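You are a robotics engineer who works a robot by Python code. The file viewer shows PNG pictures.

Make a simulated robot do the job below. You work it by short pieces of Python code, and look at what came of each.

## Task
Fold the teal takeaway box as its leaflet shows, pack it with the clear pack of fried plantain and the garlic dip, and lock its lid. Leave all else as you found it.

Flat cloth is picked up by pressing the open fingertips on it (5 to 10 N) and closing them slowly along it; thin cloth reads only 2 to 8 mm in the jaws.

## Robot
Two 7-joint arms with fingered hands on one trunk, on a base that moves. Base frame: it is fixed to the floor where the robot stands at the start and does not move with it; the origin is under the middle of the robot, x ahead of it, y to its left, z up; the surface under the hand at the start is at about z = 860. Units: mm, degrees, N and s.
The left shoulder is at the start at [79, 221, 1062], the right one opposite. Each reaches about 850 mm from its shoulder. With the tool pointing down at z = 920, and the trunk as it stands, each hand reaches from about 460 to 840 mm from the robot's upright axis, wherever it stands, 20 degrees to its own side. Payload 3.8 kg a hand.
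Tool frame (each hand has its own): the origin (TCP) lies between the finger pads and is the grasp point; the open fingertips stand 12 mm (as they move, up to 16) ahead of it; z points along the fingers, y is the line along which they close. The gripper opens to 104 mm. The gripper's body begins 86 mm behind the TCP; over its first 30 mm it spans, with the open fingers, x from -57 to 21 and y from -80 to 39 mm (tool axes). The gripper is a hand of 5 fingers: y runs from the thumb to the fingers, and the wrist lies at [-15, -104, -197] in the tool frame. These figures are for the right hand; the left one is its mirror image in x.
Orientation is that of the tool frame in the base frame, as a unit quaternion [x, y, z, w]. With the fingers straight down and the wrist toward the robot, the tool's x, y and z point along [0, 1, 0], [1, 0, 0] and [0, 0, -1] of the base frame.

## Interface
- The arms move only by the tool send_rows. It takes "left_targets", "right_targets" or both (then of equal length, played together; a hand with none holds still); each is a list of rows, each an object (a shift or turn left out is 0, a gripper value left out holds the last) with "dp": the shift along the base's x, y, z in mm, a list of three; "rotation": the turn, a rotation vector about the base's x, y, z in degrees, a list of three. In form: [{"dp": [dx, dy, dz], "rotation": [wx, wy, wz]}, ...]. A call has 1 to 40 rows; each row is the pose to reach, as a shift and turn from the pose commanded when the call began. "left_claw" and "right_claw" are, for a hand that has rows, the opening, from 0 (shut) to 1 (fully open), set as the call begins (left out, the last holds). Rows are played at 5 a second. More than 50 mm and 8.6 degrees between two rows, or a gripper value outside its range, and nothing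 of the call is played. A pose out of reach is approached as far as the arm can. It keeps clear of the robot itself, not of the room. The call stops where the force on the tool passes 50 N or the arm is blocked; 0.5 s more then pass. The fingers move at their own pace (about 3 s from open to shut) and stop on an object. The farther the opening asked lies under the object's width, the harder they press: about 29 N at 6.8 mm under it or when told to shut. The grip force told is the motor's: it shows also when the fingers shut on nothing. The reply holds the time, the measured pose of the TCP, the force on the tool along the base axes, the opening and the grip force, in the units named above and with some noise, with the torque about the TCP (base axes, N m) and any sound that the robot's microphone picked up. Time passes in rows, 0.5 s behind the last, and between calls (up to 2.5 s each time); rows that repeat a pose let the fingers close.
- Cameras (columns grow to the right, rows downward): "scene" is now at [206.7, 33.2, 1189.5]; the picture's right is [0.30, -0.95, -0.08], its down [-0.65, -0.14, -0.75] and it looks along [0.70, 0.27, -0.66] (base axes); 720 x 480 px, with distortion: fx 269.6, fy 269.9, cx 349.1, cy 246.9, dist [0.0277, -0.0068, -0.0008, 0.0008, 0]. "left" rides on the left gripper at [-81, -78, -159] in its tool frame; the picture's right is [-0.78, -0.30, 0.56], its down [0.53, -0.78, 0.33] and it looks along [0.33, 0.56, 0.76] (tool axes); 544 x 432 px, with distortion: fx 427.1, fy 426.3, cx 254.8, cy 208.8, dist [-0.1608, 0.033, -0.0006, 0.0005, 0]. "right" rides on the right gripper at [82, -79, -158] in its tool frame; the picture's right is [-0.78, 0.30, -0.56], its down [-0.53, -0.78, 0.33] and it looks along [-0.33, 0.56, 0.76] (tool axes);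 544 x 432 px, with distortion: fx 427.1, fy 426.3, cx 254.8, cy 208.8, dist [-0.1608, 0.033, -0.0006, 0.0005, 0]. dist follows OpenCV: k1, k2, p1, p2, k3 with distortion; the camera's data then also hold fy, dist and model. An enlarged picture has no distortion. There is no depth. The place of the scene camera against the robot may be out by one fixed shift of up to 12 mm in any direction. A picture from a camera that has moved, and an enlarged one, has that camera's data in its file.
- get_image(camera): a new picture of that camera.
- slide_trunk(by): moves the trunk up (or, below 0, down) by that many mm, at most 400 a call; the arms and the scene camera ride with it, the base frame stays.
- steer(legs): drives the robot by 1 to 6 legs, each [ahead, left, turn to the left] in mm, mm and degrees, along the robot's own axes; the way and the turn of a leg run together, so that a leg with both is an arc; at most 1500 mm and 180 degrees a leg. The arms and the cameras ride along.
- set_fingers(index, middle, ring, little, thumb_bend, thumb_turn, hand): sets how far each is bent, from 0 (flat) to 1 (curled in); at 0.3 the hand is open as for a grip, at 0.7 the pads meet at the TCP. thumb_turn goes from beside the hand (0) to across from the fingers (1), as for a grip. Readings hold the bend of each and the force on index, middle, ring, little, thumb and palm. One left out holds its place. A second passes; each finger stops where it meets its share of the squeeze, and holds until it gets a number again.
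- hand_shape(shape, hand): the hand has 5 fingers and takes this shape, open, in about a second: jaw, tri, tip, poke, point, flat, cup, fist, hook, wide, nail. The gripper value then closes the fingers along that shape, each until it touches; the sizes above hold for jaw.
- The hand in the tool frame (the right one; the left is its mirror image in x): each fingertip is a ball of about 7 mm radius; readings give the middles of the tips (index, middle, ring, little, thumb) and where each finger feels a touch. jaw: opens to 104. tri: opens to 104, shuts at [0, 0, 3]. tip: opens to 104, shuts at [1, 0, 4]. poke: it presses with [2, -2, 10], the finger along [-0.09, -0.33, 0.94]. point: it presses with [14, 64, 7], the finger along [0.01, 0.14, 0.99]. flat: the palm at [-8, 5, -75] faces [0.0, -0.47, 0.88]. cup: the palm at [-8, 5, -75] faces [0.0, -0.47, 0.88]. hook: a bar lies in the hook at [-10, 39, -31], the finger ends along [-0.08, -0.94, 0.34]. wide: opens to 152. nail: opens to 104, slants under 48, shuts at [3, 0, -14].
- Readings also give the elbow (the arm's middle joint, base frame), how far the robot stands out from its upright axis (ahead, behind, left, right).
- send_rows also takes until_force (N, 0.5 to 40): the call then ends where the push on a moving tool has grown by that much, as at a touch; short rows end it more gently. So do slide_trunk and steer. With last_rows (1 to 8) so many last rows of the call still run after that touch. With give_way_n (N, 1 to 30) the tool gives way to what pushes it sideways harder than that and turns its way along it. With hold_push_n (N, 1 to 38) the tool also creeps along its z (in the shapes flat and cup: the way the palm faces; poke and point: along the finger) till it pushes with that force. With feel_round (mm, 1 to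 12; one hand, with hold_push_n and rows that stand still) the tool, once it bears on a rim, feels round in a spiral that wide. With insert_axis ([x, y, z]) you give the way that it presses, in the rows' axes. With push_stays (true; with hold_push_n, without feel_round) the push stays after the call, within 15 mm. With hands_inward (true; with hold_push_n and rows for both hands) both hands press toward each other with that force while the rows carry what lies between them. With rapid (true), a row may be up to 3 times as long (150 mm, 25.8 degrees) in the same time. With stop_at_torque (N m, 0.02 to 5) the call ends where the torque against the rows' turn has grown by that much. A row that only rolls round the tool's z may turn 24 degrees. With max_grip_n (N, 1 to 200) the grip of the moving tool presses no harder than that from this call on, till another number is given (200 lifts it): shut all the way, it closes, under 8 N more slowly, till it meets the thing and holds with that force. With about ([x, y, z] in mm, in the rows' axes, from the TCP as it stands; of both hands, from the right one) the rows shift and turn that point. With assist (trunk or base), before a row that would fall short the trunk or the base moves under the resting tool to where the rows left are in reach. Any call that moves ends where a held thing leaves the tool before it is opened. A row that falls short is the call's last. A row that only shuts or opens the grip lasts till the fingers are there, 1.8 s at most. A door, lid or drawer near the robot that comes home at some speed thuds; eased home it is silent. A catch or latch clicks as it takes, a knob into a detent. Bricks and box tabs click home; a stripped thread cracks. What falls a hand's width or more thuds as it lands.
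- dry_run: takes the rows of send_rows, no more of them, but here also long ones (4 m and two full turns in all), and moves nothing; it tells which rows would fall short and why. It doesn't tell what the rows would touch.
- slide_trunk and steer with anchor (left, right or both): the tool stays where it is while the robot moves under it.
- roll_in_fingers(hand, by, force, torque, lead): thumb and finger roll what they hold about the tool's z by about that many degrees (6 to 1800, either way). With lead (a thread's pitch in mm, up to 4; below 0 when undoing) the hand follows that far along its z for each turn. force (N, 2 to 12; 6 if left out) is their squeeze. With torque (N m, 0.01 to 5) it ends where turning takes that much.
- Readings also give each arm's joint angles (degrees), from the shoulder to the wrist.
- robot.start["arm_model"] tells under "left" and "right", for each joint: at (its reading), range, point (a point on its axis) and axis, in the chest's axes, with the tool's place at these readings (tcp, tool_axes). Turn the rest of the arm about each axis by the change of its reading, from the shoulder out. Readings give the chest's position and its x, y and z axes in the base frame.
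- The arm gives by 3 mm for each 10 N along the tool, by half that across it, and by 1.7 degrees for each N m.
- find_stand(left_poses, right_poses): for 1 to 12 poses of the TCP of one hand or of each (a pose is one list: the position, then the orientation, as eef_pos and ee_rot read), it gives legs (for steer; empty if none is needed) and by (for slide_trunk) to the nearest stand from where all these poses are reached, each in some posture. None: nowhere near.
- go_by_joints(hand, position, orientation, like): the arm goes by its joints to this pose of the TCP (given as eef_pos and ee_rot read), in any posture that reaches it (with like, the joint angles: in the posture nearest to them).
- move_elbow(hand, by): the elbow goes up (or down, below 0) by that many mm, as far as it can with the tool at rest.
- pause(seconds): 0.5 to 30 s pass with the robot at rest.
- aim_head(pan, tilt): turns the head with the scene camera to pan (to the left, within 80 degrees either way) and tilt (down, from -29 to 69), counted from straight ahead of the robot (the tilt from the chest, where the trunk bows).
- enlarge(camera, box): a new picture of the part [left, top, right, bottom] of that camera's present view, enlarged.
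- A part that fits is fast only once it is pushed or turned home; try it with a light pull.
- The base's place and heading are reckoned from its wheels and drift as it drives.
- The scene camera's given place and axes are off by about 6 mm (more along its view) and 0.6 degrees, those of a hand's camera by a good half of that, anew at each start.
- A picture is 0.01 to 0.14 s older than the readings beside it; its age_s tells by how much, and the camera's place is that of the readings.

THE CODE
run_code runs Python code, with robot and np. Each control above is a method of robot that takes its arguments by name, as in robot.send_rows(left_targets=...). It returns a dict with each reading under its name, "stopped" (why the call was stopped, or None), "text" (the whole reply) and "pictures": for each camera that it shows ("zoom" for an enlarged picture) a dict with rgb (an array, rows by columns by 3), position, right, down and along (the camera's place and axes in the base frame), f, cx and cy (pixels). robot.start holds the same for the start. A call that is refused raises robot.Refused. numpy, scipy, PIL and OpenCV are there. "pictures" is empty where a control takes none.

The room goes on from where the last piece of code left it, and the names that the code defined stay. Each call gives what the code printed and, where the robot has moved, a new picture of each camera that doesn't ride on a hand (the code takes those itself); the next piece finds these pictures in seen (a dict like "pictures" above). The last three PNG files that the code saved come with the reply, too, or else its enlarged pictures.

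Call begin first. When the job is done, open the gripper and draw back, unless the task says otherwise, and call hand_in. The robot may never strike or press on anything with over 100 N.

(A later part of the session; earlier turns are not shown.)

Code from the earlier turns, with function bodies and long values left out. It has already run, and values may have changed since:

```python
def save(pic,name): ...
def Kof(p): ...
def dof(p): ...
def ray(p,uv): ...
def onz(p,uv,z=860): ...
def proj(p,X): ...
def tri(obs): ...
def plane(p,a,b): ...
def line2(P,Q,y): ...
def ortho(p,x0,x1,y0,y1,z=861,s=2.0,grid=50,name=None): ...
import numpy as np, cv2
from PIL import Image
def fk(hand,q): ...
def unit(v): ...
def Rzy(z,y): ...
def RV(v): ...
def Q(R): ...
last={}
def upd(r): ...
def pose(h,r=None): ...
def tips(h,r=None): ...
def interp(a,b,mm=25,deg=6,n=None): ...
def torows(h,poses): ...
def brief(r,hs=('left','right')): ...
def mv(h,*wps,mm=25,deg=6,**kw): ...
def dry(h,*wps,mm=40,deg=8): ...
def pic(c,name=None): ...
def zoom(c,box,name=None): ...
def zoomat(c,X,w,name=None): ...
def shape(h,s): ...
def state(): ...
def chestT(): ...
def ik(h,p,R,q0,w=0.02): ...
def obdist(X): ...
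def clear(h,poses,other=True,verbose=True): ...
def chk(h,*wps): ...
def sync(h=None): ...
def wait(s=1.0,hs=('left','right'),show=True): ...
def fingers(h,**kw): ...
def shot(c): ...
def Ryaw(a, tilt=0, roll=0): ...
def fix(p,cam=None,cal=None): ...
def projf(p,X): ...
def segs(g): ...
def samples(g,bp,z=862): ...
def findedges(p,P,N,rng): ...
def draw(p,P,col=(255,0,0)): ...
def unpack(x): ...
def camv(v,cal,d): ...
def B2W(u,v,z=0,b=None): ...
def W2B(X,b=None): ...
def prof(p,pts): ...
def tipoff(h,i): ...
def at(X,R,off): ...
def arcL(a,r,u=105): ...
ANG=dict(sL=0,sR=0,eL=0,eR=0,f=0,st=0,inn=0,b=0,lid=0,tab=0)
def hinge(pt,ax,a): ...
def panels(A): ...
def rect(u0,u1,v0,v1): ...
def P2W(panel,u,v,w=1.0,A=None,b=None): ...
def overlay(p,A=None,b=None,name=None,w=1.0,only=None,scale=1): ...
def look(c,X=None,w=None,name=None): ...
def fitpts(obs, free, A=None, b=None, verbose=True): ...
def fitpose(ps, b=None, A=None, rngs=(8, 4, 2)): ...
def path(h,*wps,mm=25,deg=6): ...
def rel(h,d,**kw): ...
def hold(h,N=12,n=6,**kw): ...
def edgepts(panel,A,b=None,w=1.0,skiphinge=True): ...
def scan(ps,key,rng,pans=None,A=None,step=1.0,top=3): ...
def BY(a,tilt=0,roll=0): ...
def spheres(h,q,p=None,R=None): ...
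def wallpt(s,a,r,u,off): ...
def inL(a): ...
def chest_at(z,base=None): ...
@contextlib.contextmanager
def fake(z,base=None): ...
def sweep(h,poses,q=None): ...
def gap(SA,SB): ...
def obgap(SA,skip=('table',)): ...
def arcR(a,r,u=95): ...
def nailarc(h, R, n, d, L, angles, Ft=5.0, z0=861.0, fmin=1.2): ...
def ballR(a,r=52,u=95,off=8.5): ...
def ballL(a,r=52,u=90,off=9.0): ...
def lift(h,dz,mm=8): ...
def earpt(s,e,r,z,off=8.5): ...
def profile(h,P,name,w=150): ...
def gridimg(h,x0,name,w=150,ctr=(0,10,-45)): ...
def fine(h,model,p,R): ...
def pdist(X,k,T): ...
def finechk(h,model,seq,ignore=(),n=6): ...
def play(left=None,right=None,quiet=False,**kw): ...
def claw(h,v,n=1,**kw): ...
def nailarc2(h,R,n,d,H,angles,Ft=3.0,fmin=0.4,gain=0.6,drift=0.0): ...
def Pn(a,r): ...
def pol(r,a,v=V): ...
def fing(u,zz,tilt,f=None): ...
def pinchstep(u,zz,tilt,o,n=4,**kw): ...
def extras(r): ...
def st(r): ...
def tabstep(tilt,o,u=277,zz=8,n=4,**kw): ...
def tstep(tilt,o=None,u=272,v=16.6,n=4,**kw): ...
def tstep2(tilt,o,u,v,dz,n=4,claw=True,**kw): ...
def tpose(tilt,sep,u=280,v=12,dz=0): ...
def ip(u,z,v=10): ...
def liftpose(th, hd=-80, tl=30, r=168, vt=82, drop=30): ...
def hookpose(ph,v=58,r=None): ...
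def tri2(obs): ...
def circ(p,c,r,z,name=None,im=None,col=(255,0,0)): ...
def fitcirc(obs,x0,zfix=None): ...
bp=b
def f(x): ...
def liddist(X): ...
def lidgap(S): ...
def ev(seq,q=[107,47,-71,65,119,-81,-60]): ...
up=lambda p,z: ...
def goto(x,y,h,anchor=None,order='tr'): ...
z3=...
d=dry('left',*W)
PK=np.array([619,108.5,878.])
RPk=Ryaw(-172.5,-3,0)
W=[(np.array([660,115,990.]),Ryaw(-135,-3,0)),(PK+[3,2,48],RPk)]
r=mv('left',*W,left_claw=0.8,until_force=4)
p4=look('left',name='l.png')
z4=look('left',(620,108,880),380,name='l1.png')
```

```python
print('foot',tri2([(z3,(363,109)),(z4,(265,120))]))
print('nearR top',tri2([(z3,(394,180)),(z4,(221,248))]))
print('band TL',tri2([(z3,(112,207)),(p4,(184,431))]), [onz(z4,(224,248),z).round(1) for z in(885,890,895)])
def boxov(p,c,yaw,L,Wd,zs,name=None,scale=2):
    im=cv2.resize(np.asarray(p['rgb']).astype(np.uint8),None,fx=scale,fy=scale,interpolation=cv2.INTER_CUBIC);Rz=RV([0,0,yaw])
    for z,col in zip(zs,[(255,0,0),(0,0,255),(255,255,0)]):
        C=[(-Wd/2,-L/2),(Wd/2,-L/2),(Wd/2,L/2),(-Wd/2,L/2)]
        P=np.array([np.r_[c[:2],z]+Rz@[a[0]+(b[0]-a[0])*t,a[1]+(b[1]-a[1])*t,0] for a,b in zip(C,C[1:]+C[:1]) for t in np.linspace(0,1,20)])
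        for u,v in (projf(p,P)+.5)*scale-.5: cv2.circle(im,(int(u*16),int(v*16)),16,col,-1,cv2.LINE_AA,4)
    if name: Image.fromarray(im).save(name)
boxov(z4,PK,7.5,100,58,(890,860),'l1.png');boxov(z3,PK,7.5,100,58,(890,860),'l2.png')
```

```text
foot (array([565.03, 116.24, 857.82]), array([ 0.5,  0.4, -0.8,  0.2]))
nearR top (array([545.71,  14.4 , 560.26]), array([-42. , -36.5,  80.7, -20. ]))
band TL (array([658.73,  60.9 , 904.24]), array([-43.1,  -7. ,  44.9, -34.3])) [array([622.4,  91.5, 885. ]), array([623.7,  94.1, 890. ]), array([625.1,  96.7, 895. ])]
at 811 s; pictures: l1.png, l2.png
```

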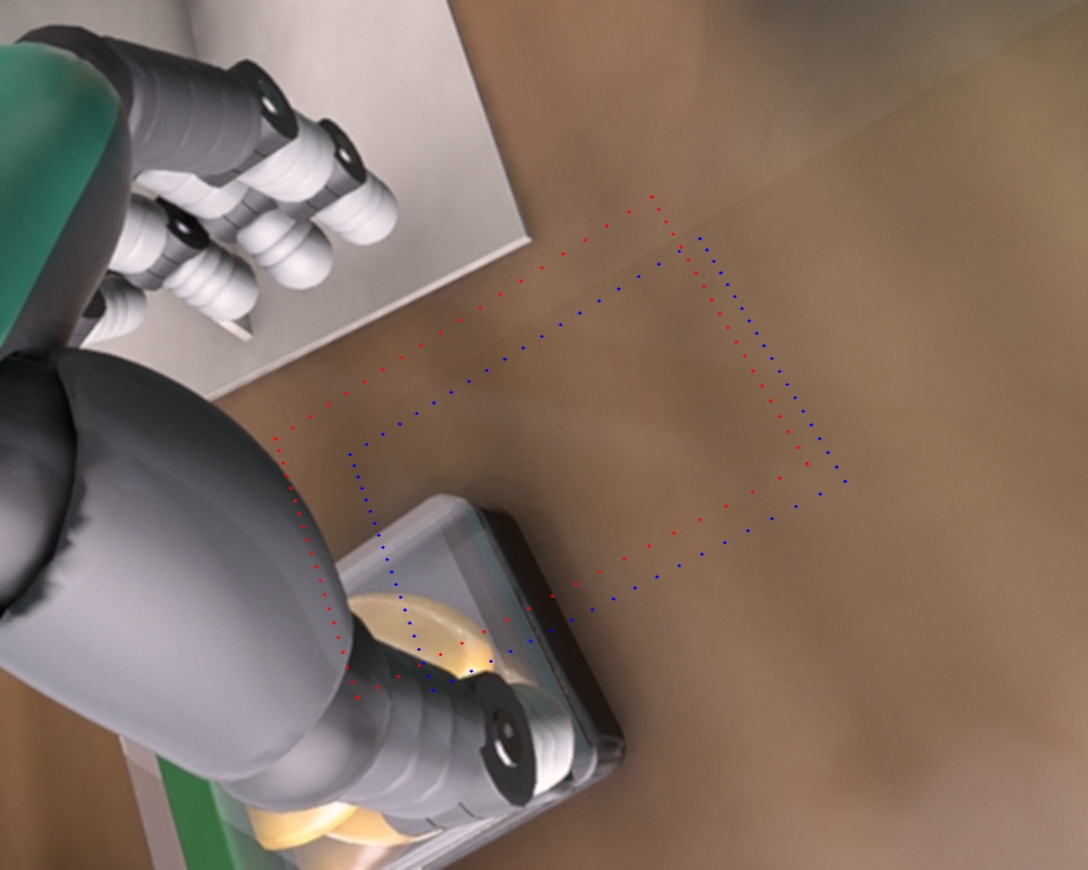

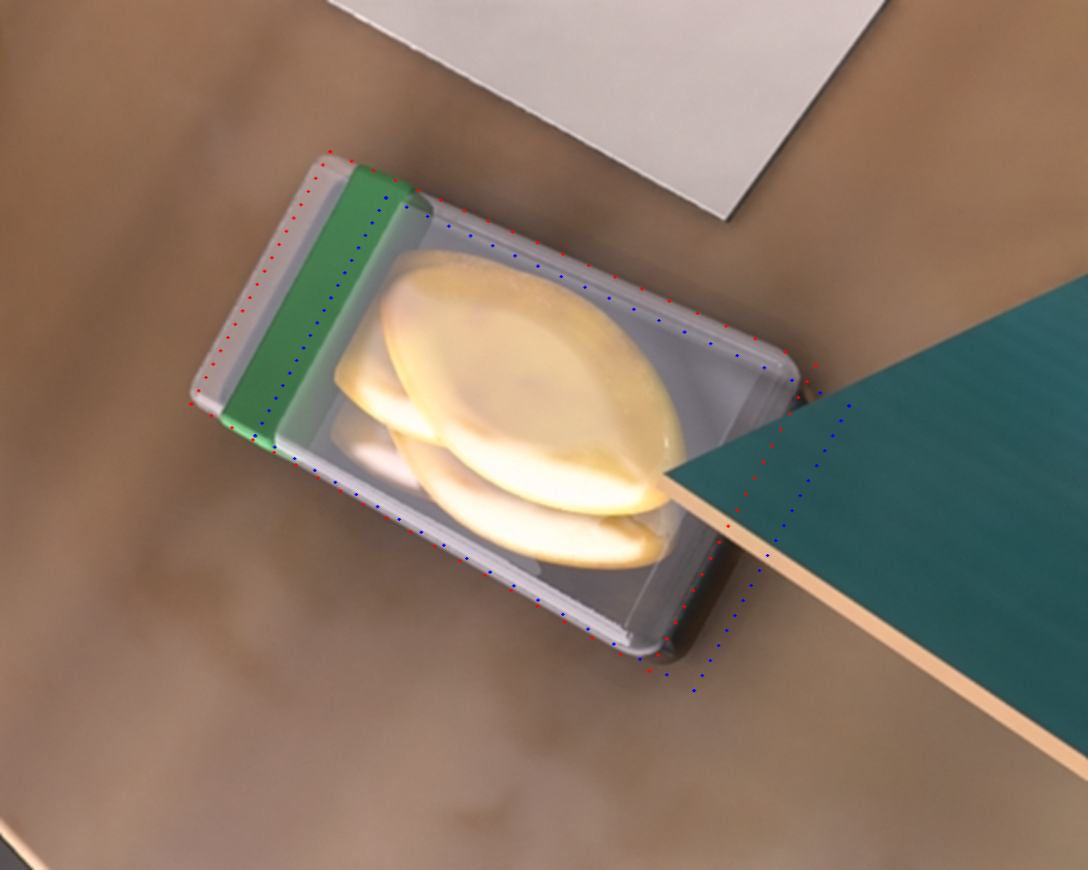

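```python
print(r['text'][:2500])
overlay(p4,name='l.png',scale=2)
p5=look('left'); save(p5,'l1.png')
zs=look('scene',(620,100,880),120,name='s.png')
```

```text
time: 810.8
left_eef_pos: [620.1, 110.2, 927.8]
left_ee_rot: [0.751, -0.66, 0.018, -0.02]
left_contact_force: [-0.2, 0.7, 0.2]
left_torque: [-0.01, 0.02, 0.01]
left_opening: 82.2
left_grip_force: 0.1
left_shape: jaw
left_bend: [0.38, 0.38, 0.38, 0.38, 0.39, 0.98]
left_finger forces: [0.0, 0.1, 0.0, 0.0, 0.1, 0.1]
left_fingertips: [[-6.0, 48.1, 3.9], [11.0, 48.8, 3.6], [27.1, 48.9, 0.0], [43.0, 50.3, -15.1], [-0.1, -49.9, 2.7]]
left_joint angles: [89.7, 33.7, -70.0, 37.7, 100.3, -115.7, -126.3]
left_elbow: [442.8, 292.7, 1119.4]
right_eef_pos: [235.6, -52.9, 1023.6]
right_ee_rot: [0.587, 0.809, -0.001, -0.001]
right_contact_force: [0.1, 0.0, 1.1]
right_torque: [0.0, 0.01, 0.02]
right_opening: 11.4
right_grip_force: 0.1
right_shape: jaw
right_bend: [0.66, 0.66, 0.66, 0.66, 0.66, 1.0]
right_finger forces: [0.1, 0.0, 0.0, 0.1, 0.0, 0.0]
right_fingertips: [[5.5, 12.5, 3.8], [-10.3, 12.1, 4.4], [-27.1, 13.3, 0.9], [-43.2, 14.3, -12.4], [0.2, -13.2, 2.8]]
right_joint angles: [76.4, 50.1, -52.6, 138.6, 78.3, -81.3, 27.8]
right_elbow: [-80.4, -301.9, 1087.2]
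left joints allow a turn about the tool's z of: [40.0, -290.0]
trunk travel left (down, up): [-224.0, 232.0]
robot x, y, heading: [-18.2, 189.1, -36.9]
stands out: [687.0, 377.0, 431.0, 496.0]
chest position: [-9.0, 184.6, 1153.2]
chest axes: [[0.7902, -0.5963, -0.1414], [0.6023, 0.7983, -0.0001], [0.1129, -0.0851, 0.99]]
head pan, tilt: [-0.1, 50.1]
at 811 s; pictures: l.png, l1.png, s.png
```

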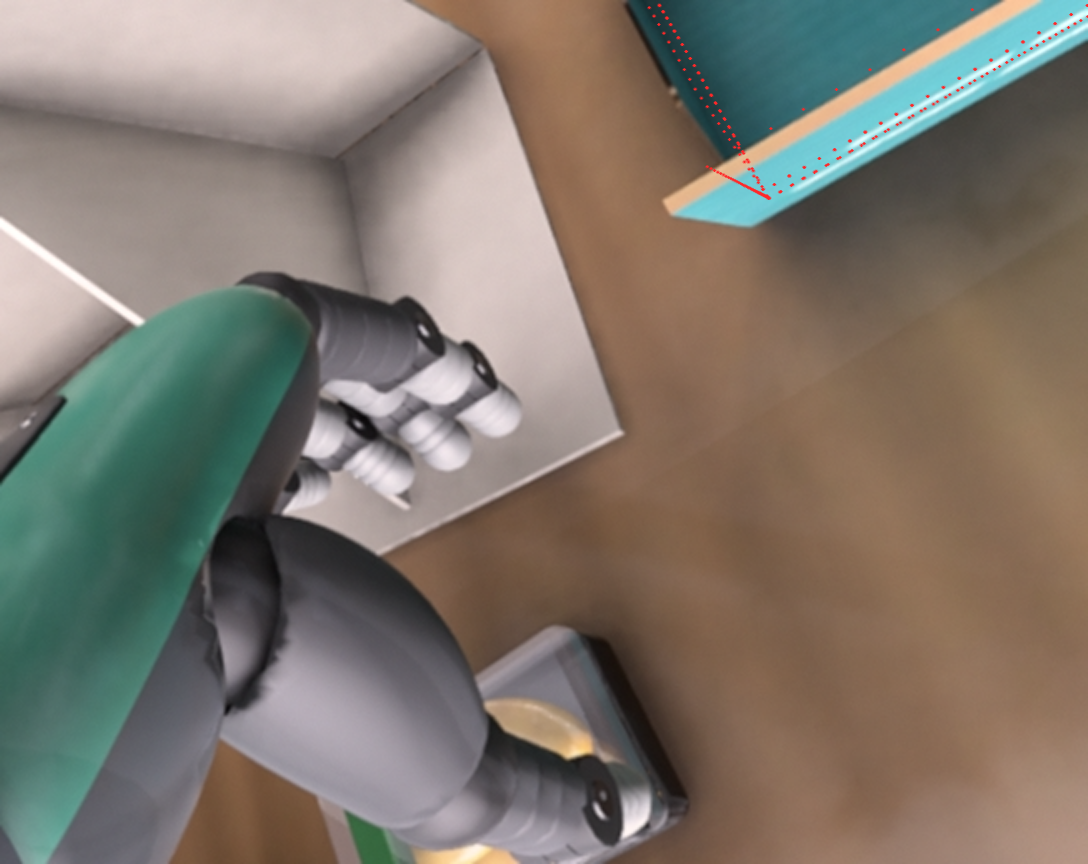

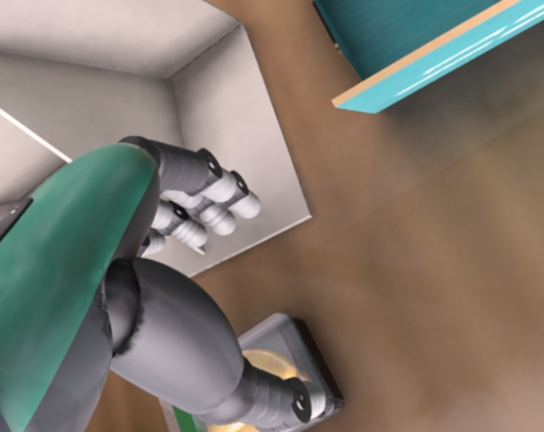

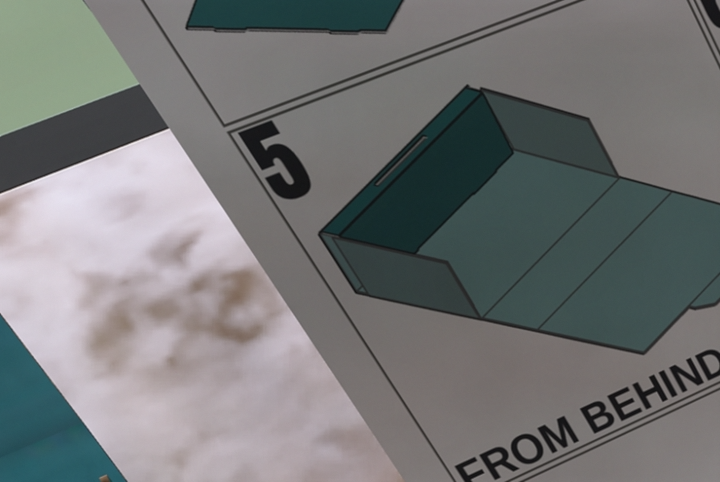

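```python
W=[(np.array([640,115,975.]),Ryaw(-150,-3,0)),(np.array([665,110,1000.]),Ryaw(-110,0,0))]
d=dry('left',*W);print(d)
if 'every' in d:
    mv('left',*W)
    p5=look('left',name='l.png'); z5=look('left',(657,49,880),260,name='l1.png')
```

```text
every row is in reach
t=813.4 stop=None
 L p=[665.0, 109.6, 1000.5] F=[-0.5, 0.6, -1.3] T=[0.0, 0.01, 0.0] open=82.2 ff=[0.1, 0.0, 0.0, 0.0, 0.0, 0.0] err=[ 0.  -0.4  0.5] rot 0.3
at 813 s; pictures: scene, l.png, l1.png
```

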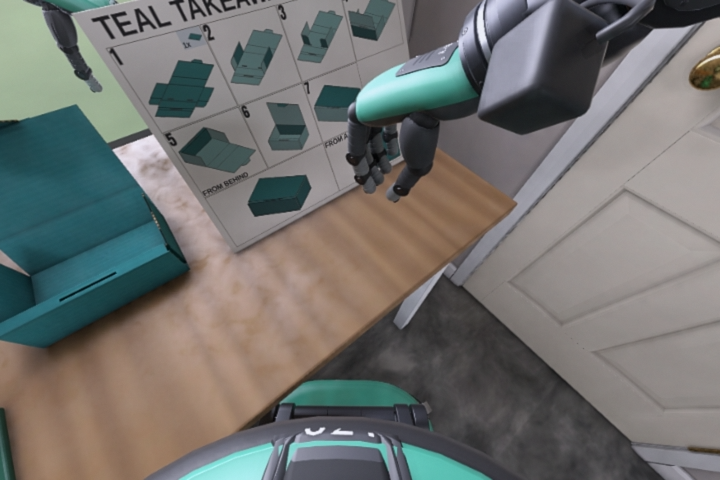

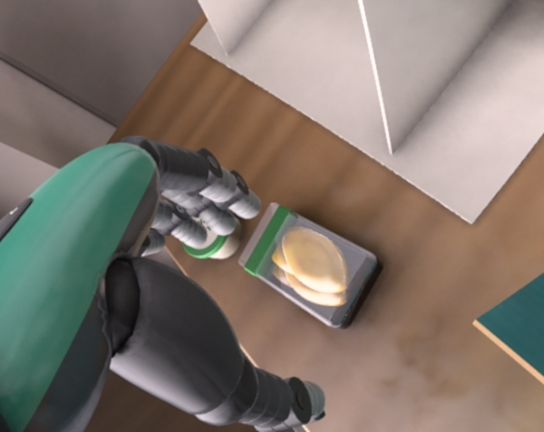

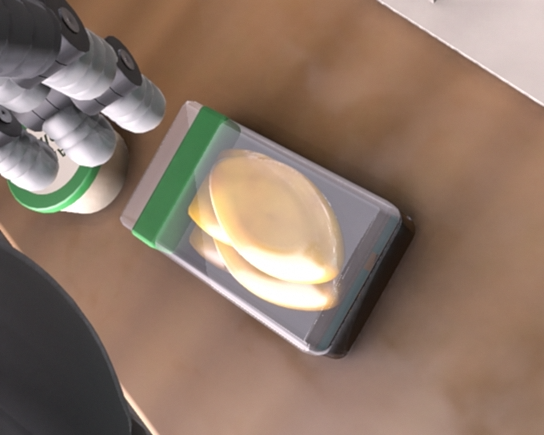

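```python
C=[onz(z5,q,890) for q in[(190,100),(120,223),(400,211),(318,356)]];print(np.round(C,1))
print('nearR',tri2([(z5,(397,211)),(z4,(221,248))]),'band',[onz(z5,q,890).round(1) for q in[(204,106),(133,230)]])
c=np.mean(C,0);ax=(C[2]+C[3]-C[0]-C[1]);yaw=np.degrees(np.arctan2(ax[1],ax[0]))-90;print(c,yaw)
PK=np.r_[c[:2],878.];boxov(z5,PK,yaw,100,58,(890,860),'l1.png');boxov(z4,PK,yaw,100,58,(890,860),'l2.png')
for tl,ro in[(-3,8),(-6,10),(-4,15),(-8,15)]:
    R=Ryaw(yaw-180,tl,ro)
    W=[(np.array([670,80,970.]),Ryaw(-135,tl,ro)),(PK+[0,4,45],R),(PK+[0,4,0],R)]
    print(tl,ro,np.round(R[:,2],2),ev([pose('left')]+W,last['left_joint angles']),dry('left',*W)[:150])
```

```text
[[644.4  -5.2 890. ]
 [700.1   6.8 890. ]
 [624.   92.2 890. ]
 [677.4 103.7 890. ]]
nearR (array([624.35,  93.53, 893.41]), array([ 1.7,  0.8, -2. ,  1.2])) band [array([642.3,   2.2, 890. ]), array([697.9,  14. , 890. ])]
[661.48  49.37 890.  ] 12.525350122701
-3 8 [ 0.08 -0.12 -0.99] ('e16 j4[11 54] j6min -108 j7[-140 -67]', (35, 'board', 'fore0'), (51, 'fore')) left hand would fall short: row 7, 8, 9, 10, 11 (row 7: the arm is stretched; short by 4.0 mm and 2.0 degrees; the last pose is in reach with the trun
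-6 10 [ 0.14 -0.15 -0.98] ('e8 j4[11 54] j6min -107 j7[-141 -67]', (35, 'board', 'fore0'), (52, 'fore')) left hand would fall short: row 9, 10, 11 (row 9: the arm is stretched; short by 11.0 mm and 7.0 degrees; the last pose is in reach with the trunk mov
-4 15 [ 0.12 -0.24 -0.96] ('e6 j4[11 55] j6min -106 j7[-144 -67]', (47, 'board', 'fore0'), (43, 'fore')) left hand would fall short: row 9, 10, 11 (row 9: the arm is stretched; short by 6.0 mm and 3.0 degrees; the last pose is in reach with the trunk move
-8 15 [ 0.19 -0.22 -0.96] ('e0 j4[21 58] j6min -103 j7[-140 -67]', (63, 'board', 'fore0'), (42, 'fore')) every row is in reach
at 813 s; pictures: scene, l1.png, l2.png
```

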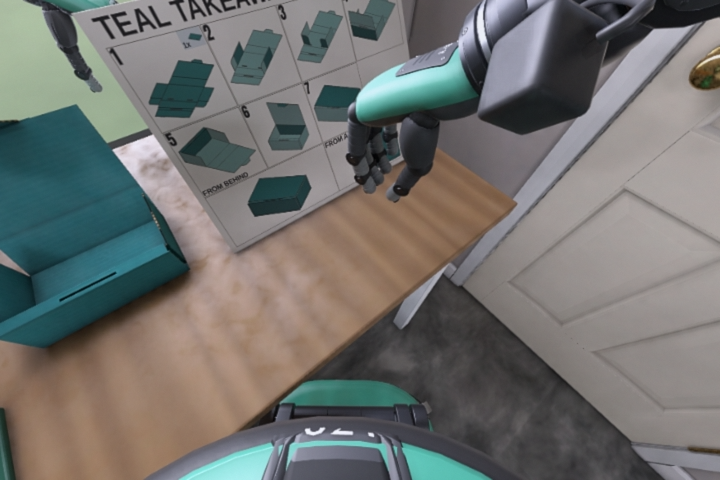

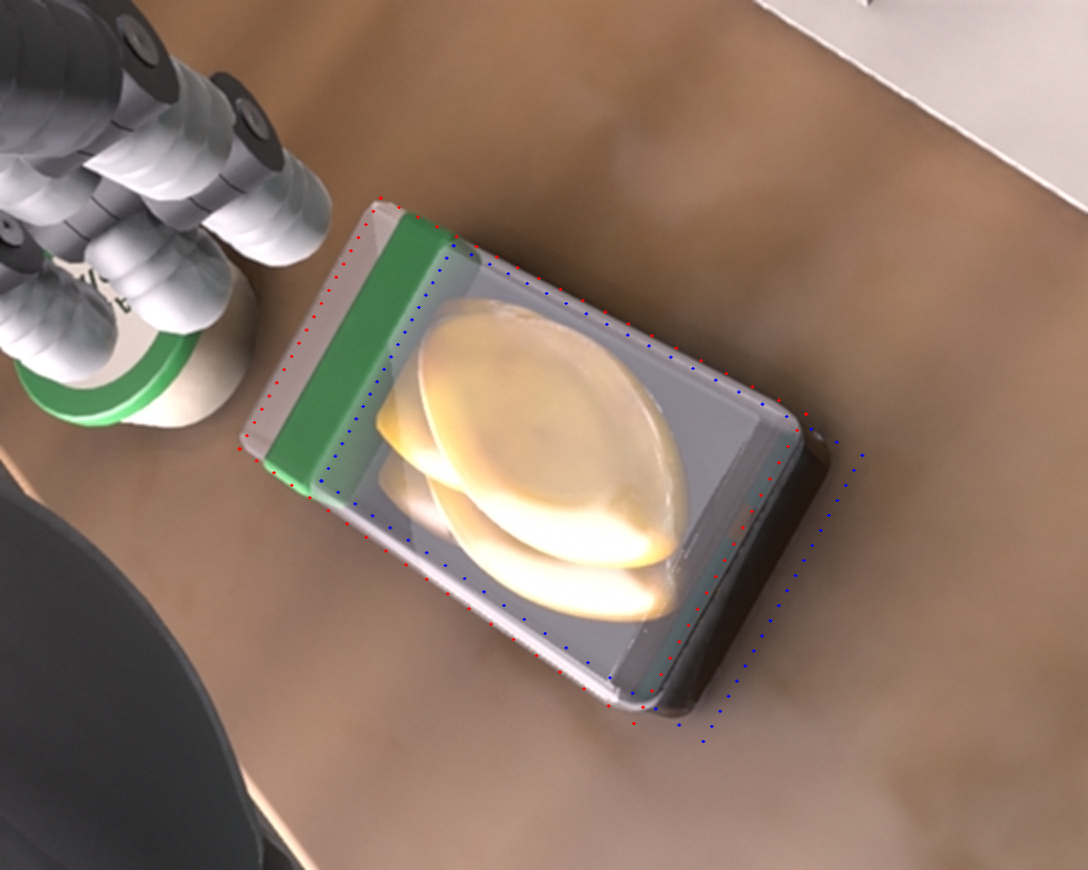

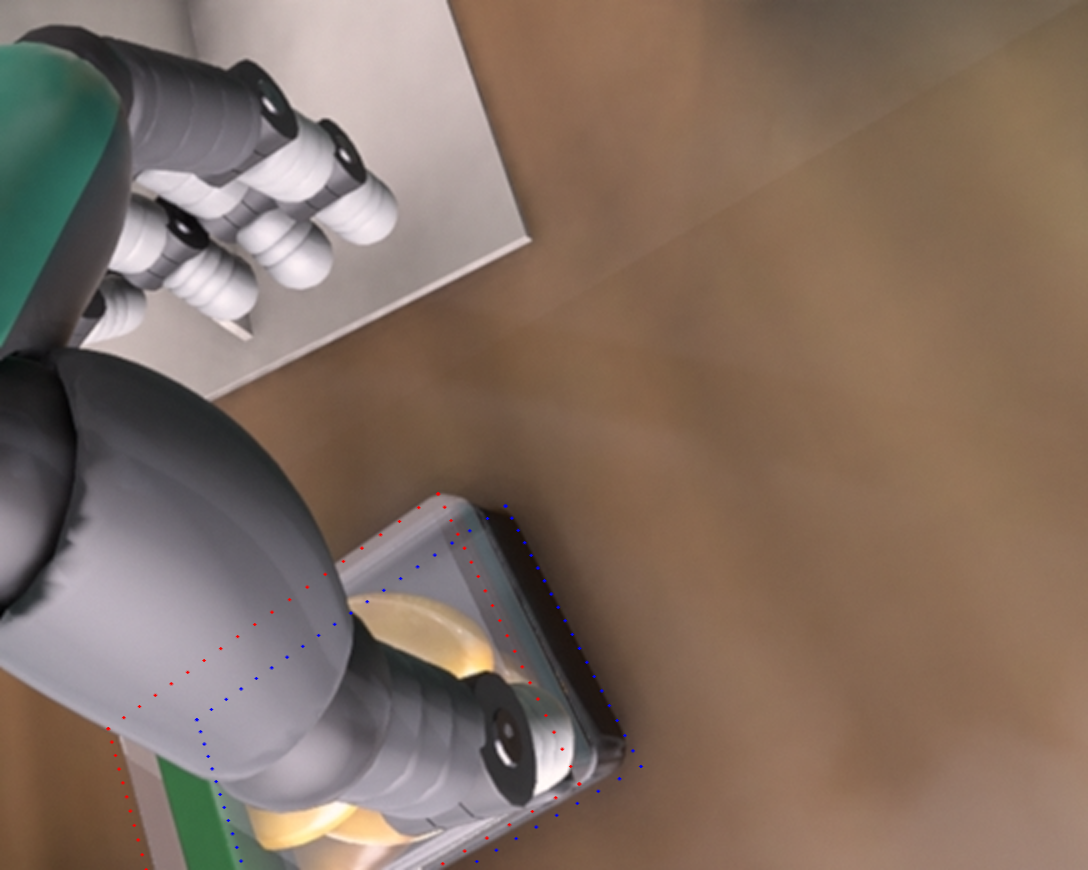

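```python
PK=np.array([661,50.5,878.]);PKyaw=12.5;DP=np.array([704.5,-47,880.])
for base in[(-18,189,-37),(-18,150,-37),(-22,150,-42),(-18,120,-37)]:
  for z in(1110,1135):
    with fake(z,base):
        R=Ryaw(PKyaw-180,-4,4)
        W=[(np.array([670,110,1040.]),Ryaw(-110,0,0)),(np.array([670,80,970.]),Ryaw(-135,-4,4)),(PK+[0,4,45],R),(PK+[0,4,0],R)]
        print(base,z,ev(W,last['left_joint angles']),ev([(np.array([680,100,1040.]),Ryaw(-100,0)),(up(DP,930),Ryaw(-95,0)),(DP,Ryaw(-95,0))],last['left_joint angles']))
```

```text
(-18, 189, -37) 1110 ('e8 j4[11 53] j6min -114 j7[-136 -63]', (28, 'board', 'fore0'), (45, 'fore')) ('e1 j4[11 56] j6min -93 j7[-69 -54]', (14, 'board', 'fore0'), (49, 'fore'))
(-18, 189, -37) 1135 ('e14 j4[11 51] j6min -110 j7[-137 -66]', (27, 'board', 'fore0'), (52, 'fore')) ('e7 j4[11 54] j6min -90 j7[-71 -56]', (11, 'board', 'fore0'), (55, 'fore'))
(-18, 150, -37) 1110 ('e0 j4[19 56] j6min -115 j7[-135 -65]', (22, 'board', 'elbow'), (44, 'fore')) ('e0 j4[36 59] j6min -94 j7[-60 -54]', (46, 'board', 'elbow'), (27, 'fore'))
(-18, 150, -37) 1135 ('e5 j4[11 55] j6min -114 j7[-140 -67]', (15, 'board', 'fore0'), (55, 'fore')) ('e0 j4[25 58] j6min -92 j7[-67 -57]', (30, 'board', 'fore0'), (45, 'fore'))
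(-22, 150, -42) 1110 ('e0 j4[35 60] j6min -115 j7[-128 -64]', (46, 'board', 'elbow'), (29, 'fore')) ('e0 j4[45 63] j6min -95 j7[-57 -53]', (57, 'board', 'elbow'), (19, 'fore'))
(-22, 150, -42) 1135 ('e0 j4[25 60] j6min -114 j7[-134 -66]', (28, 'board', 'elbow'), (44, 'fore')) ('e0 j4[38 62] j6min -91 j7[-61 -55]', (48, 'board', 'elbow'), (34, 'fore'))
(-18, 120, -37) 1110 ('e0 j4[33 58] j6min -115 j7[-131 -66]', (36, 'board', 'elbow'), (34, 'fore')) ('e0 j4[44 61] j6min -96 j7[-59 -55]', (49, 'board', 'elbow'), (23, 'fore'))
(-18, 120, -37) 1135 ('e0 j4[19 57] j6min -115 j7[-138 -68]', (14, 'board', 'elbow'), (51, 'fore')) ('e0 j4[36 60] j6min -93 j7[-64 -58]', (39, 'board', 'elbow'), (37, 'fore'))
at 813 s; pictures: none, as the robot has not moved
```

```python
for z in(1125,1150):
  for tl,ro in[(-5,20),(-8,15),(-8,20),(-6,25)]:
    with fake(z):
        R=Ryaw(PKyaw-180,tl,ro)
        W=[(np.array([670,110,1040.]),Ryaw(-110,0,0)),(np.array([670,80,970.]),Ryaw(-135,tl,ro)),(PK+[0,4,45],R),(PK+[0,4,4],R)]
        print(z,tl,ro,ev(W,last['left_joint angles']))
for z in(1125,1150):
  for hd,tl,ro in[(-80,8,0),(-70,8,0),(-80,12,0),(-70,8,-8),(-70,8,8),(-60,5,-8)]:
    with fake(z):
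        R=Ryaw(hd,tl,ro)
        print(z,hd,tl,ro,np.round(R[:,2],2),ev([(np.array([680,100,1040.]),Ryaw(-100,0)),(up(DP,930),R),(DP,R)],last['left_joint angles']))
```

```text
1125 -5 20 ('e0 j4[35 65] j6min -104 j7[-136 -65]', (97, 'board', 'fore'), (17, 'fore'))
1125 -8 15 ('e0 j4[35 61] j6min -105 j7[-132 -65]', (83, 'board', 'fore'), (27, 'fore0'))
1125 -8 20 ('e0 j4[42 67] j6min -102 j7[-133 -65]', (99, 'board', 'fore'), (15, 'fore'))
1125 -6 25 ('e0 j4[43 71] j6min -100 j7[-136 -65]', (91, 'crank', 'upper'), (3, 'fore'))
1150 -5 20 ('e0 j4[22 62] j6min -103 j7[-143 -67]', (79, 'board', 'fore0'), (37, 'fore'))
1150 -8 15 ('e0 j4[24 58] j6min -103 j7[-139 -67]', (68, 'board', 'fore'), (44, 'fore'))
1150 -8 20 ('e0 j4[34 64] j6min -100 j7[-138 -67]', (89, 'board', 'fore'), (31, 'fore'))
1150 -6 25 ('e0 j4[35 69] j6min -99 j7[-141 -67]', (103, 'board', 'fore'), (19, 'fore'))
1125 -80 8 0 [ 0.02 -0.14 -0.99] ('e0 j4[48 55] j6min -91 j7[-55 -39]', (63, 'board', 'cam'), (9, 'fore'))
1125 -70 8 0 [ 0.05 -0.13 -0.99] ('e0 j4[55 60] j6min -91 j7[-55 -21]', (54, 'board', 'cam'), (11, 'fore'))
1125 -80 12 0 [ 0.04 -0.2  -0.98] ('e0 j4[51 56] j6min -91 j7[-55 -40]', (63, 'board', 'cam'), (-2, 'fore'))
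1125 -70 8 -8 [-0.08 -0.18 -0.98] ('e0 j4[47 55] j6min -91 j7[-55 -28]', (66, 'board', 'cam'), (5, 'fore'))
1125 -70 8 8 [ 0.18 -0.08 -0.98] ('e0 j4[55 67] j6min -91 j7[-55 -14]', (43, 'board', 'cam'), (19, 'fore'))
1125 -60 5 -8 [-0.08 -0.14 -0.99] ('e0 j4[54 58] j6min -91 j7[-55 -10]', (59, 'board', 'cam'), (14, 'fore'))
1150 -80 8 0 [ 0.02 -0.14 -0.99] ('e0 j4[40 53] j6min -89 j7[-58 -43]', (63, 'board', 'cam'), (18, 'fore'))
1150 -70 8 0 [ 0.05 -0.13 -0.99] ('e0 j4[52 57] j6min -89 j7[-58 -25]', (54, 'board', 'cam'), (19, 'fore'))
1150 -80 12 0 [ 0.04 -0.2  -0.98] ('e0 j4[44 54] j6min -89 j7[-58 -45]', (63, 'board', 'cam'), (6, 'fore'))
1150 -70 8 -8 [-0.08 -0.18 -0.98] ('e0 j4[39 53] j6min -89 j7[-58 -33]', (66, 'board', 'cam'), (14, 'fore'))
1150 -70 8 8 [ 0.18 -0.08 -0.98] ('e0 j4[53 64] j6min -89 j7[-58 -17]', (43, 'board', 'cam'), (27, 'fore'))
1150 -60 5 -8 [-0.08 -0.14 -0.99] ('e0 j4[48 55] j6min -89 j7[-58 -14]', (59, 'board', 'cam'), (22, 'fore'))
at 813 s; pictures: none, as the robot has not moved
```

```python
RPk=Ryaw(PKyaw-180,-8,16)
W=[(np.array([670,80,970.]),Ryaw(-135,-8,16)),(PK+[-1,4,48],RPk)]
d=dry('left',*W);print(d)
if 'every' in d:
    r=mv('left',*W,until_force=4); state()
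    p6=look('left'); boxov(p6,PK,PKyaw,100,58,(892,860),'l.png'); print(tips('left'))
```

```text
every row is in reach
t=817.6 stop=None
 L p=[659.0, 55.3, 925.8] F=[0.3, 0.1, -0.3] T=[-0.01, 0.0, 0.01] open=82.2 ff=[0.1, 0.0, 0.0, 0.0, 0.0, 0.1] err=[-1.   0.8 -0.2] rot 0.1
chest [-10.0, 183.0, 1154.8] pitch 8.0 base [-18.2, 189.1, -36.9] travel [-224.0, 232.0]
left jaw q [89.2, 31.1, -65.5, 32.1, 100.8, -102.7, -133.7] elbow [439.7, 281.0, 1118.3]
right jaw q [76.1, 50.1, -52.8, 138.6, 77.9, -81.0, 27.7] elbow [-78.3, -301.7, 1089.4]
[[612.22  49.83 913.71]
 [614.34  33.65 918.55]
 [616.27  19.25 926.36]
 [614.72   7.53 944.88]
 [707.76  65.34 930.19]]
at 818 s; pictures: scene, l.png
```

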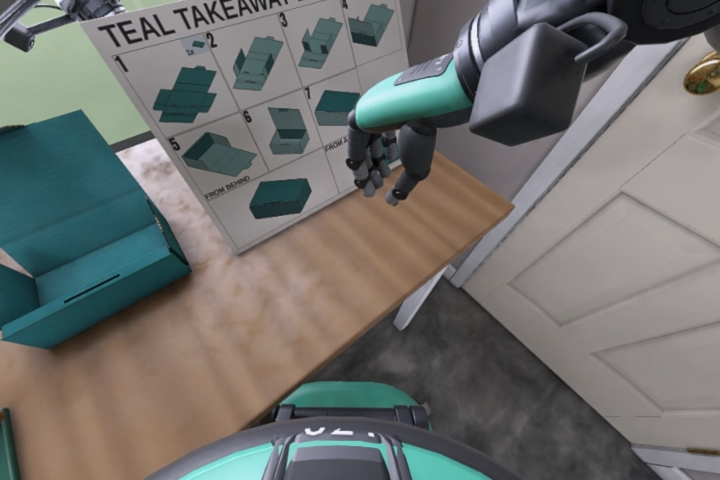

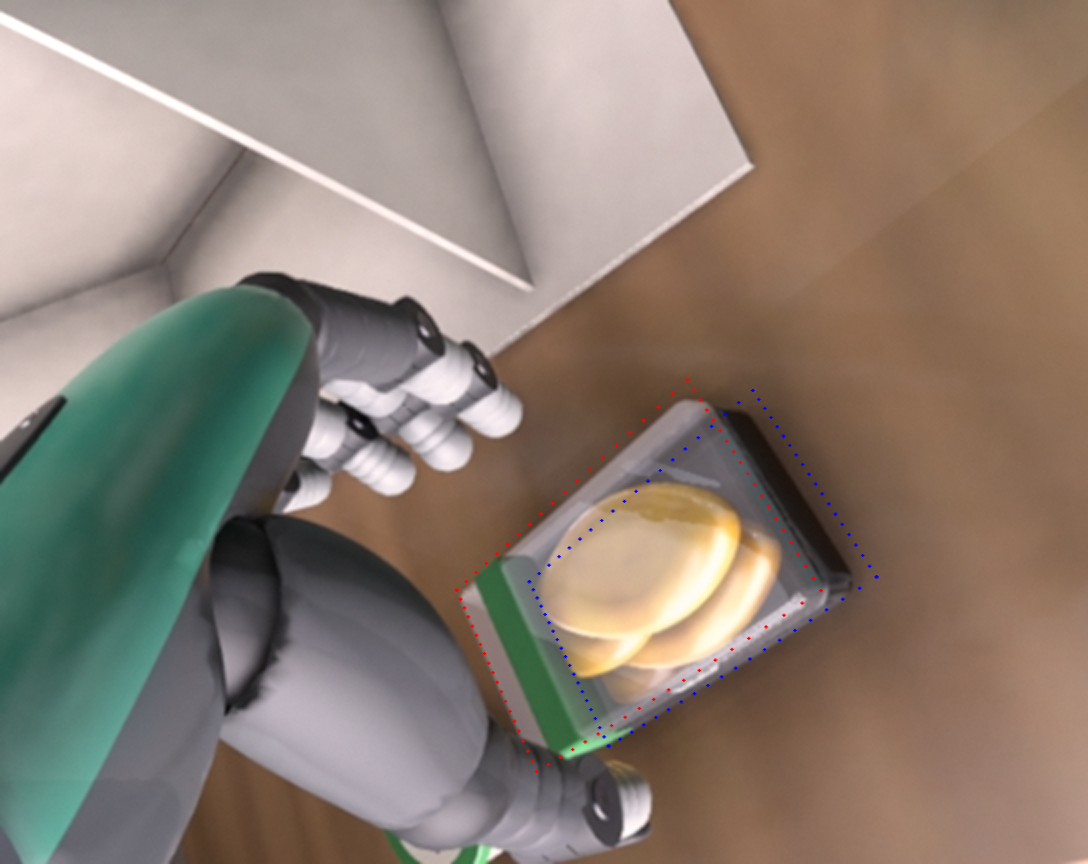

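```python
r=mv('left',(PK+[0.5,3,5],RPk),mm=8,until_force=3)
print(tips('left'))
if not r['stopped']:
    r=claw('left',0,8,max_grip_n=7)
    print(tips('left'))
p7=look('left'); boxov(p7,PK,PKyaw,100,58,(892,860),'l.png')
```

```text
t=820.0 stop=None
 L p=[660.3, 53.7, 882.6] F=[0.4, -0.3, 0.2] T=[0.0, -0.05, 0.0] open=82.2 ff=[0.0, 0.0, 0.0, 0.0, 0.0, 0.0] err=[-1.2  0.2 -0.4] rot 0.1
[[613.54  48.16 870.45]
 [615.69  31.98 875.27]
 [617.64  17.57 883.07]
 [616.08   5.83 901.57]
 [709.03  63.83 887.06]]
t=822.5 stop=None
 L p=[660.4, 53.7, 882.5] F=[-0.7, -0.8, 0.3] T=[0.01, 0.03, 0.02] open=54.3 ff=[3.8, 1.8, 1.0, 0.0, 6.6, 0.1] err=[-1.3 -0.1 -0.5] rot 0.1
  left_mean force: [0.11, 0.1, 0.1]
  left_touch: [[-6.2, 30.1, 4.5], [10.0, 29.0, 5.2], [27.1, 27.5, 1.4], None, [-0.2, -28.8, 2.0]]
  right_mean force: [-0.06, -0.06, 0.0]
[[626.42  51.37 871.96]
 [629.13  35.19 876.8 ]
 [632.06  20.23 884.63]
 [635.69   9.84 901.62]
 [694.53  59.98 884.3 ]]
at 823 s; pictures: scene, l.png
```

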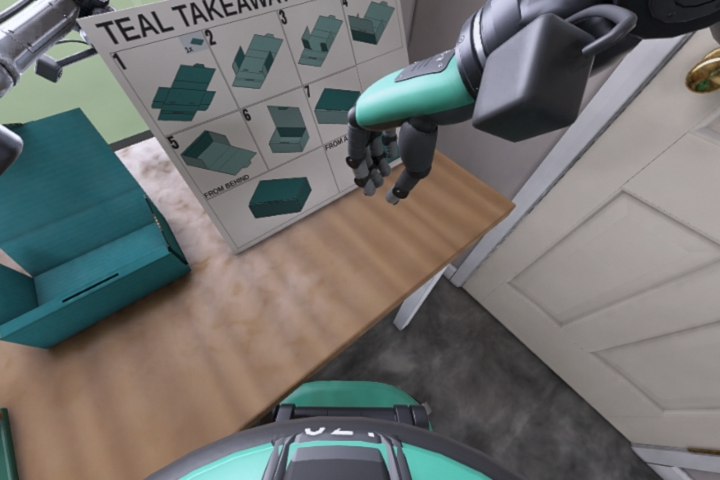

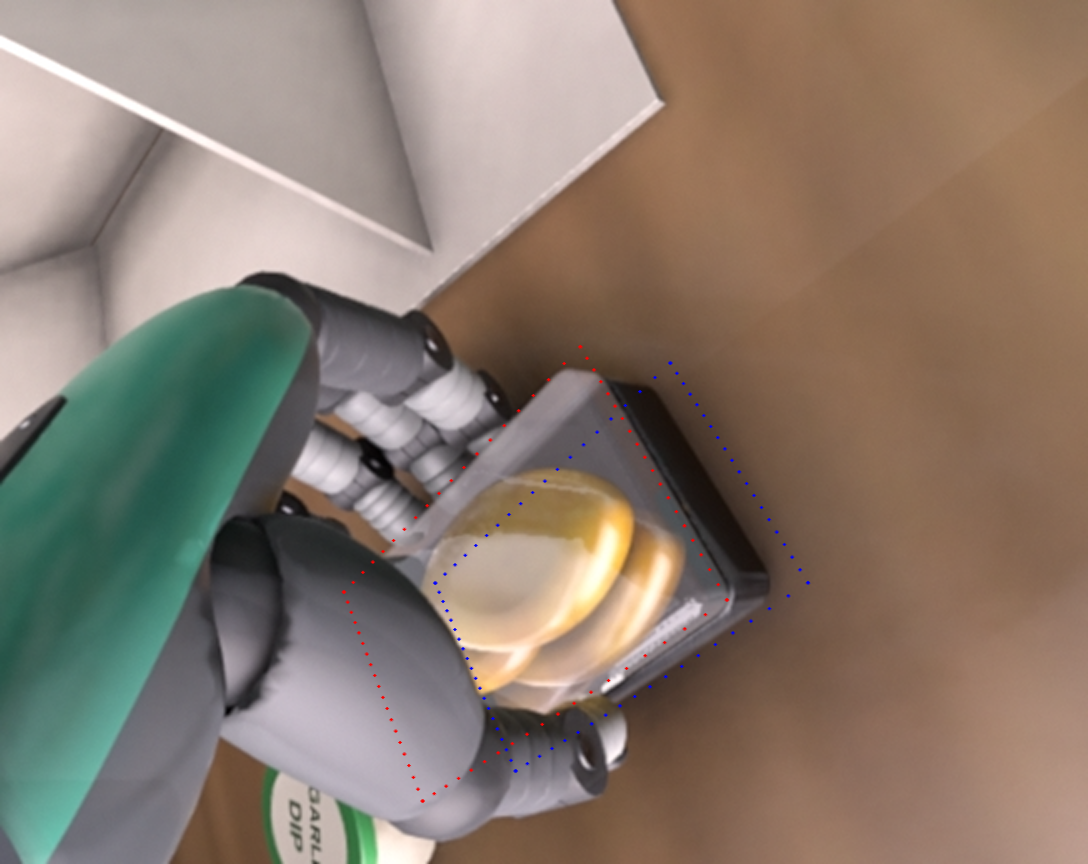

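```python
pg,Rg=pose('left'); pk_off=Rg.T@(np.array([661,50,860.])-pg); pk_R=Rg.T@RV([0,0,PKyaw])
def packov(p,name):
    P,R=pose('left');im=cv2.resize(np.asarray(p['rgb']).astype(np.uint8),None,fx=2,fy=2,interpolation=cv2.INTER_CUBIC)
    for z,col,L,Wd in[(32,(255,0,0),99,56),(0,(0,0,255),92,50)]:
        C=[(-Wd/2,-L/2),(Wd/2,-L/2),(Wd/2,L/2),(-Wd/2,L/2)]
        X=np.array([P+R@(pk_off+pk_R@[a[0]+(b[0]-a[0])*t,a[1]+(b[1]-a[1])*t,z]) for a,b in zip(C,C[1:]+C[:1]) for t in np.linspace(0,1,20)])
        for u,v in (projf(p,X)+.5)*2-.5: cv2.circle(im,(int(u*16),int(v*16)),16,col,-1,cv2.LINE_AA,4)
    Image.fromarray(im).save(name)
packov(p7,'l0.png')
r=rel('left',[0,0,25],mm=6); r=wait(1.0)
p8=look('left'); packov(p8,'l.png')
```

```text
t=823.8 stop=None
 L p=[662.6, 53.9, 906.5] F=[0.2, -0.1, -1.1] T=[0.01, -0.01, 0.01] open=54.3 ff=[3.5, 1.8, 1.0, 0.0, 6.4, 0.0] err=[ 1.4  0.1 -2. ] rot 0.1
  left_touch: [[-5.7, 30.0, 4.9], [9.8, 29.2, 4.9], [27.4, 27.7, 0.9], None, [0.4, -28.7, 2.6]]
t=824.8 stop=None
 L p=[662.5, 53.8, 906.1] F=[0.2, 0.2, -1.7] T=[0.01, 0.01, -0.02] open=54.0 ff=[3.5, 1.7, 1.2, 0.1, 6.5, 0.0] err=[ 1.3  0.  -2.4] rot 0.1
 R p=[237.0, -52.1, 1023.9] F=[-0.9, 0.1, -0.3] T=[-0.02, -0.03, 0.01] open=11.4 ff=[0.1, 0.0, 0.0, 0.0, 0.1, 0.0] err=[ -88.  -162.1   33.9] rot 16.9
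  left_mean force: [-0.06, -0.1, -1.08]
  left_touch: [[-6.2, 30.4, 4.2], [11.5, 28.5, 4.6], [26.8, 28.7, 1.5], None, [-0.1, -29.4, 2.1]]
  right_mean force: [0.19, -0.13, -0.13]
at 825 s; pictures: scene, l0.png, l.png
```

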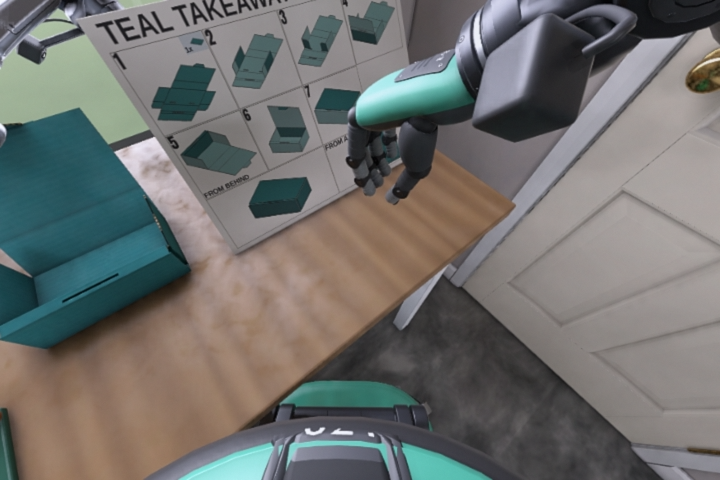

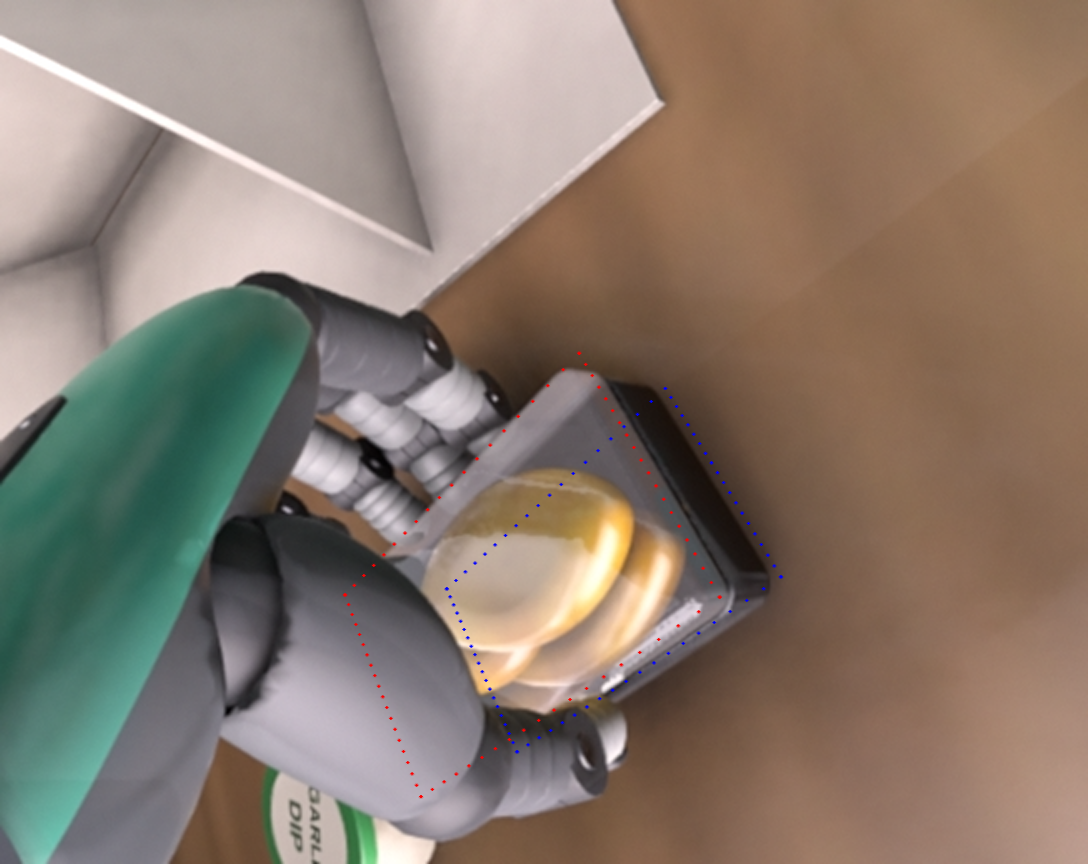

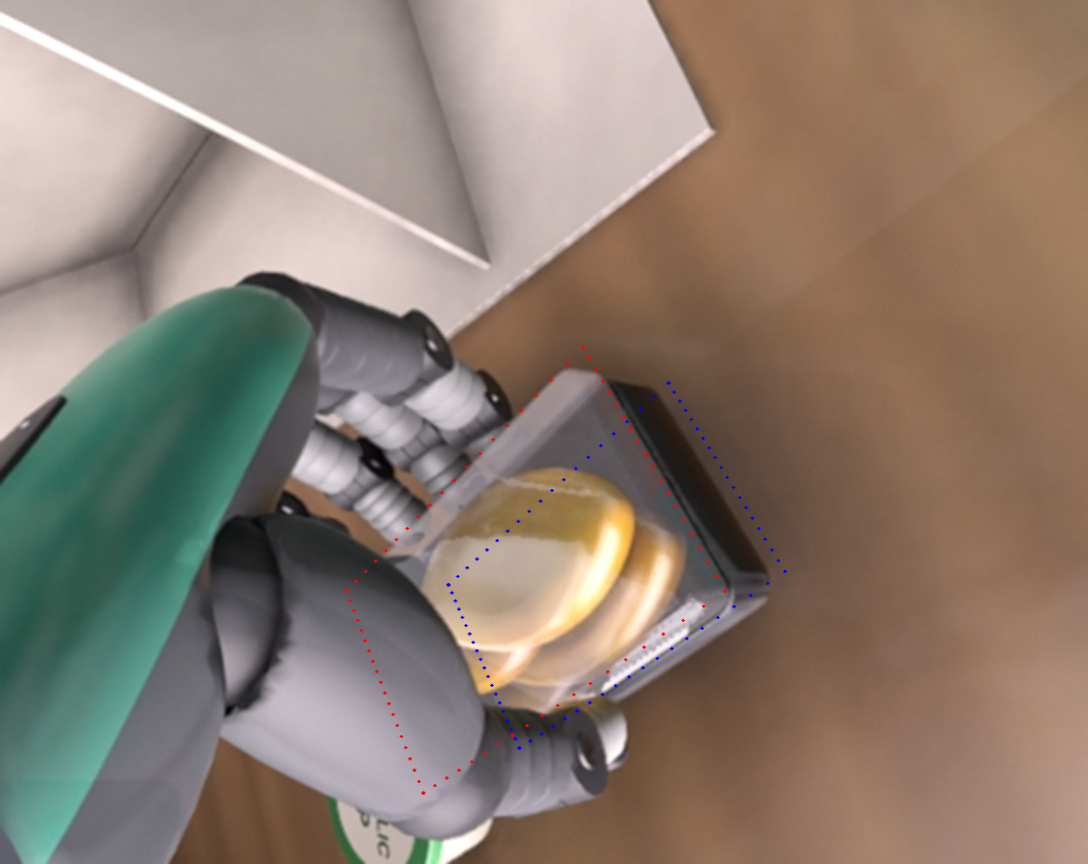

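```python
ps=look('scene'); zs=look('scene',B2W(60,0,40),260)
bp=bp+[0,-5,0]
overlay(zs,name='s.png',scale=2)
def RH(h): return Ryaw(h,-8,16)
def packpose(X,yaw):
    R=RV([0,0,yaw])@pk_R.T;return (np.array(X,float)-R@pk_off,R)
W=[(np.array([668,80,975.]),RH(-135)),(np.array([665,120,1075.]),RH(-110)),(np.array([470,250,1085.]),RH(-120)),packpose(B2W(85,-36,90),bp[2]),packpose(B2W(88,-36,2),bp[2])]
for i in range(len(W)): print(ev(([pose('left')]+W)[i:i+2],last['left_joint angles']))
print(dry('left',*W))
```

```text
('e0 j4[24 59] j6min -102 j7[-138 -94]', (68, 'board', 'fore'), (48, 'cam'))
('e0 j4[59 73] j6min -88 j7[-94 -63]', (93, 'board', 'cam'), (71, 'cam'))
('e0 j4[73 123] j6min -88 j7[-63 -59]', (19, 'board', 'knuck'), (77, 'thumb'))
('e0 j4[111 123] j6min -98 j7[-123 -62]', (79, 'board', 'knuck2'), (69, 'thumb'))
('e0 j4[110 111] j6min -98 j7[-131 -123]', (85, 'board', 'knuck2'), (18, 'thumb'))
every row is in reach
at 825 s; pictures: scene, s.png
```

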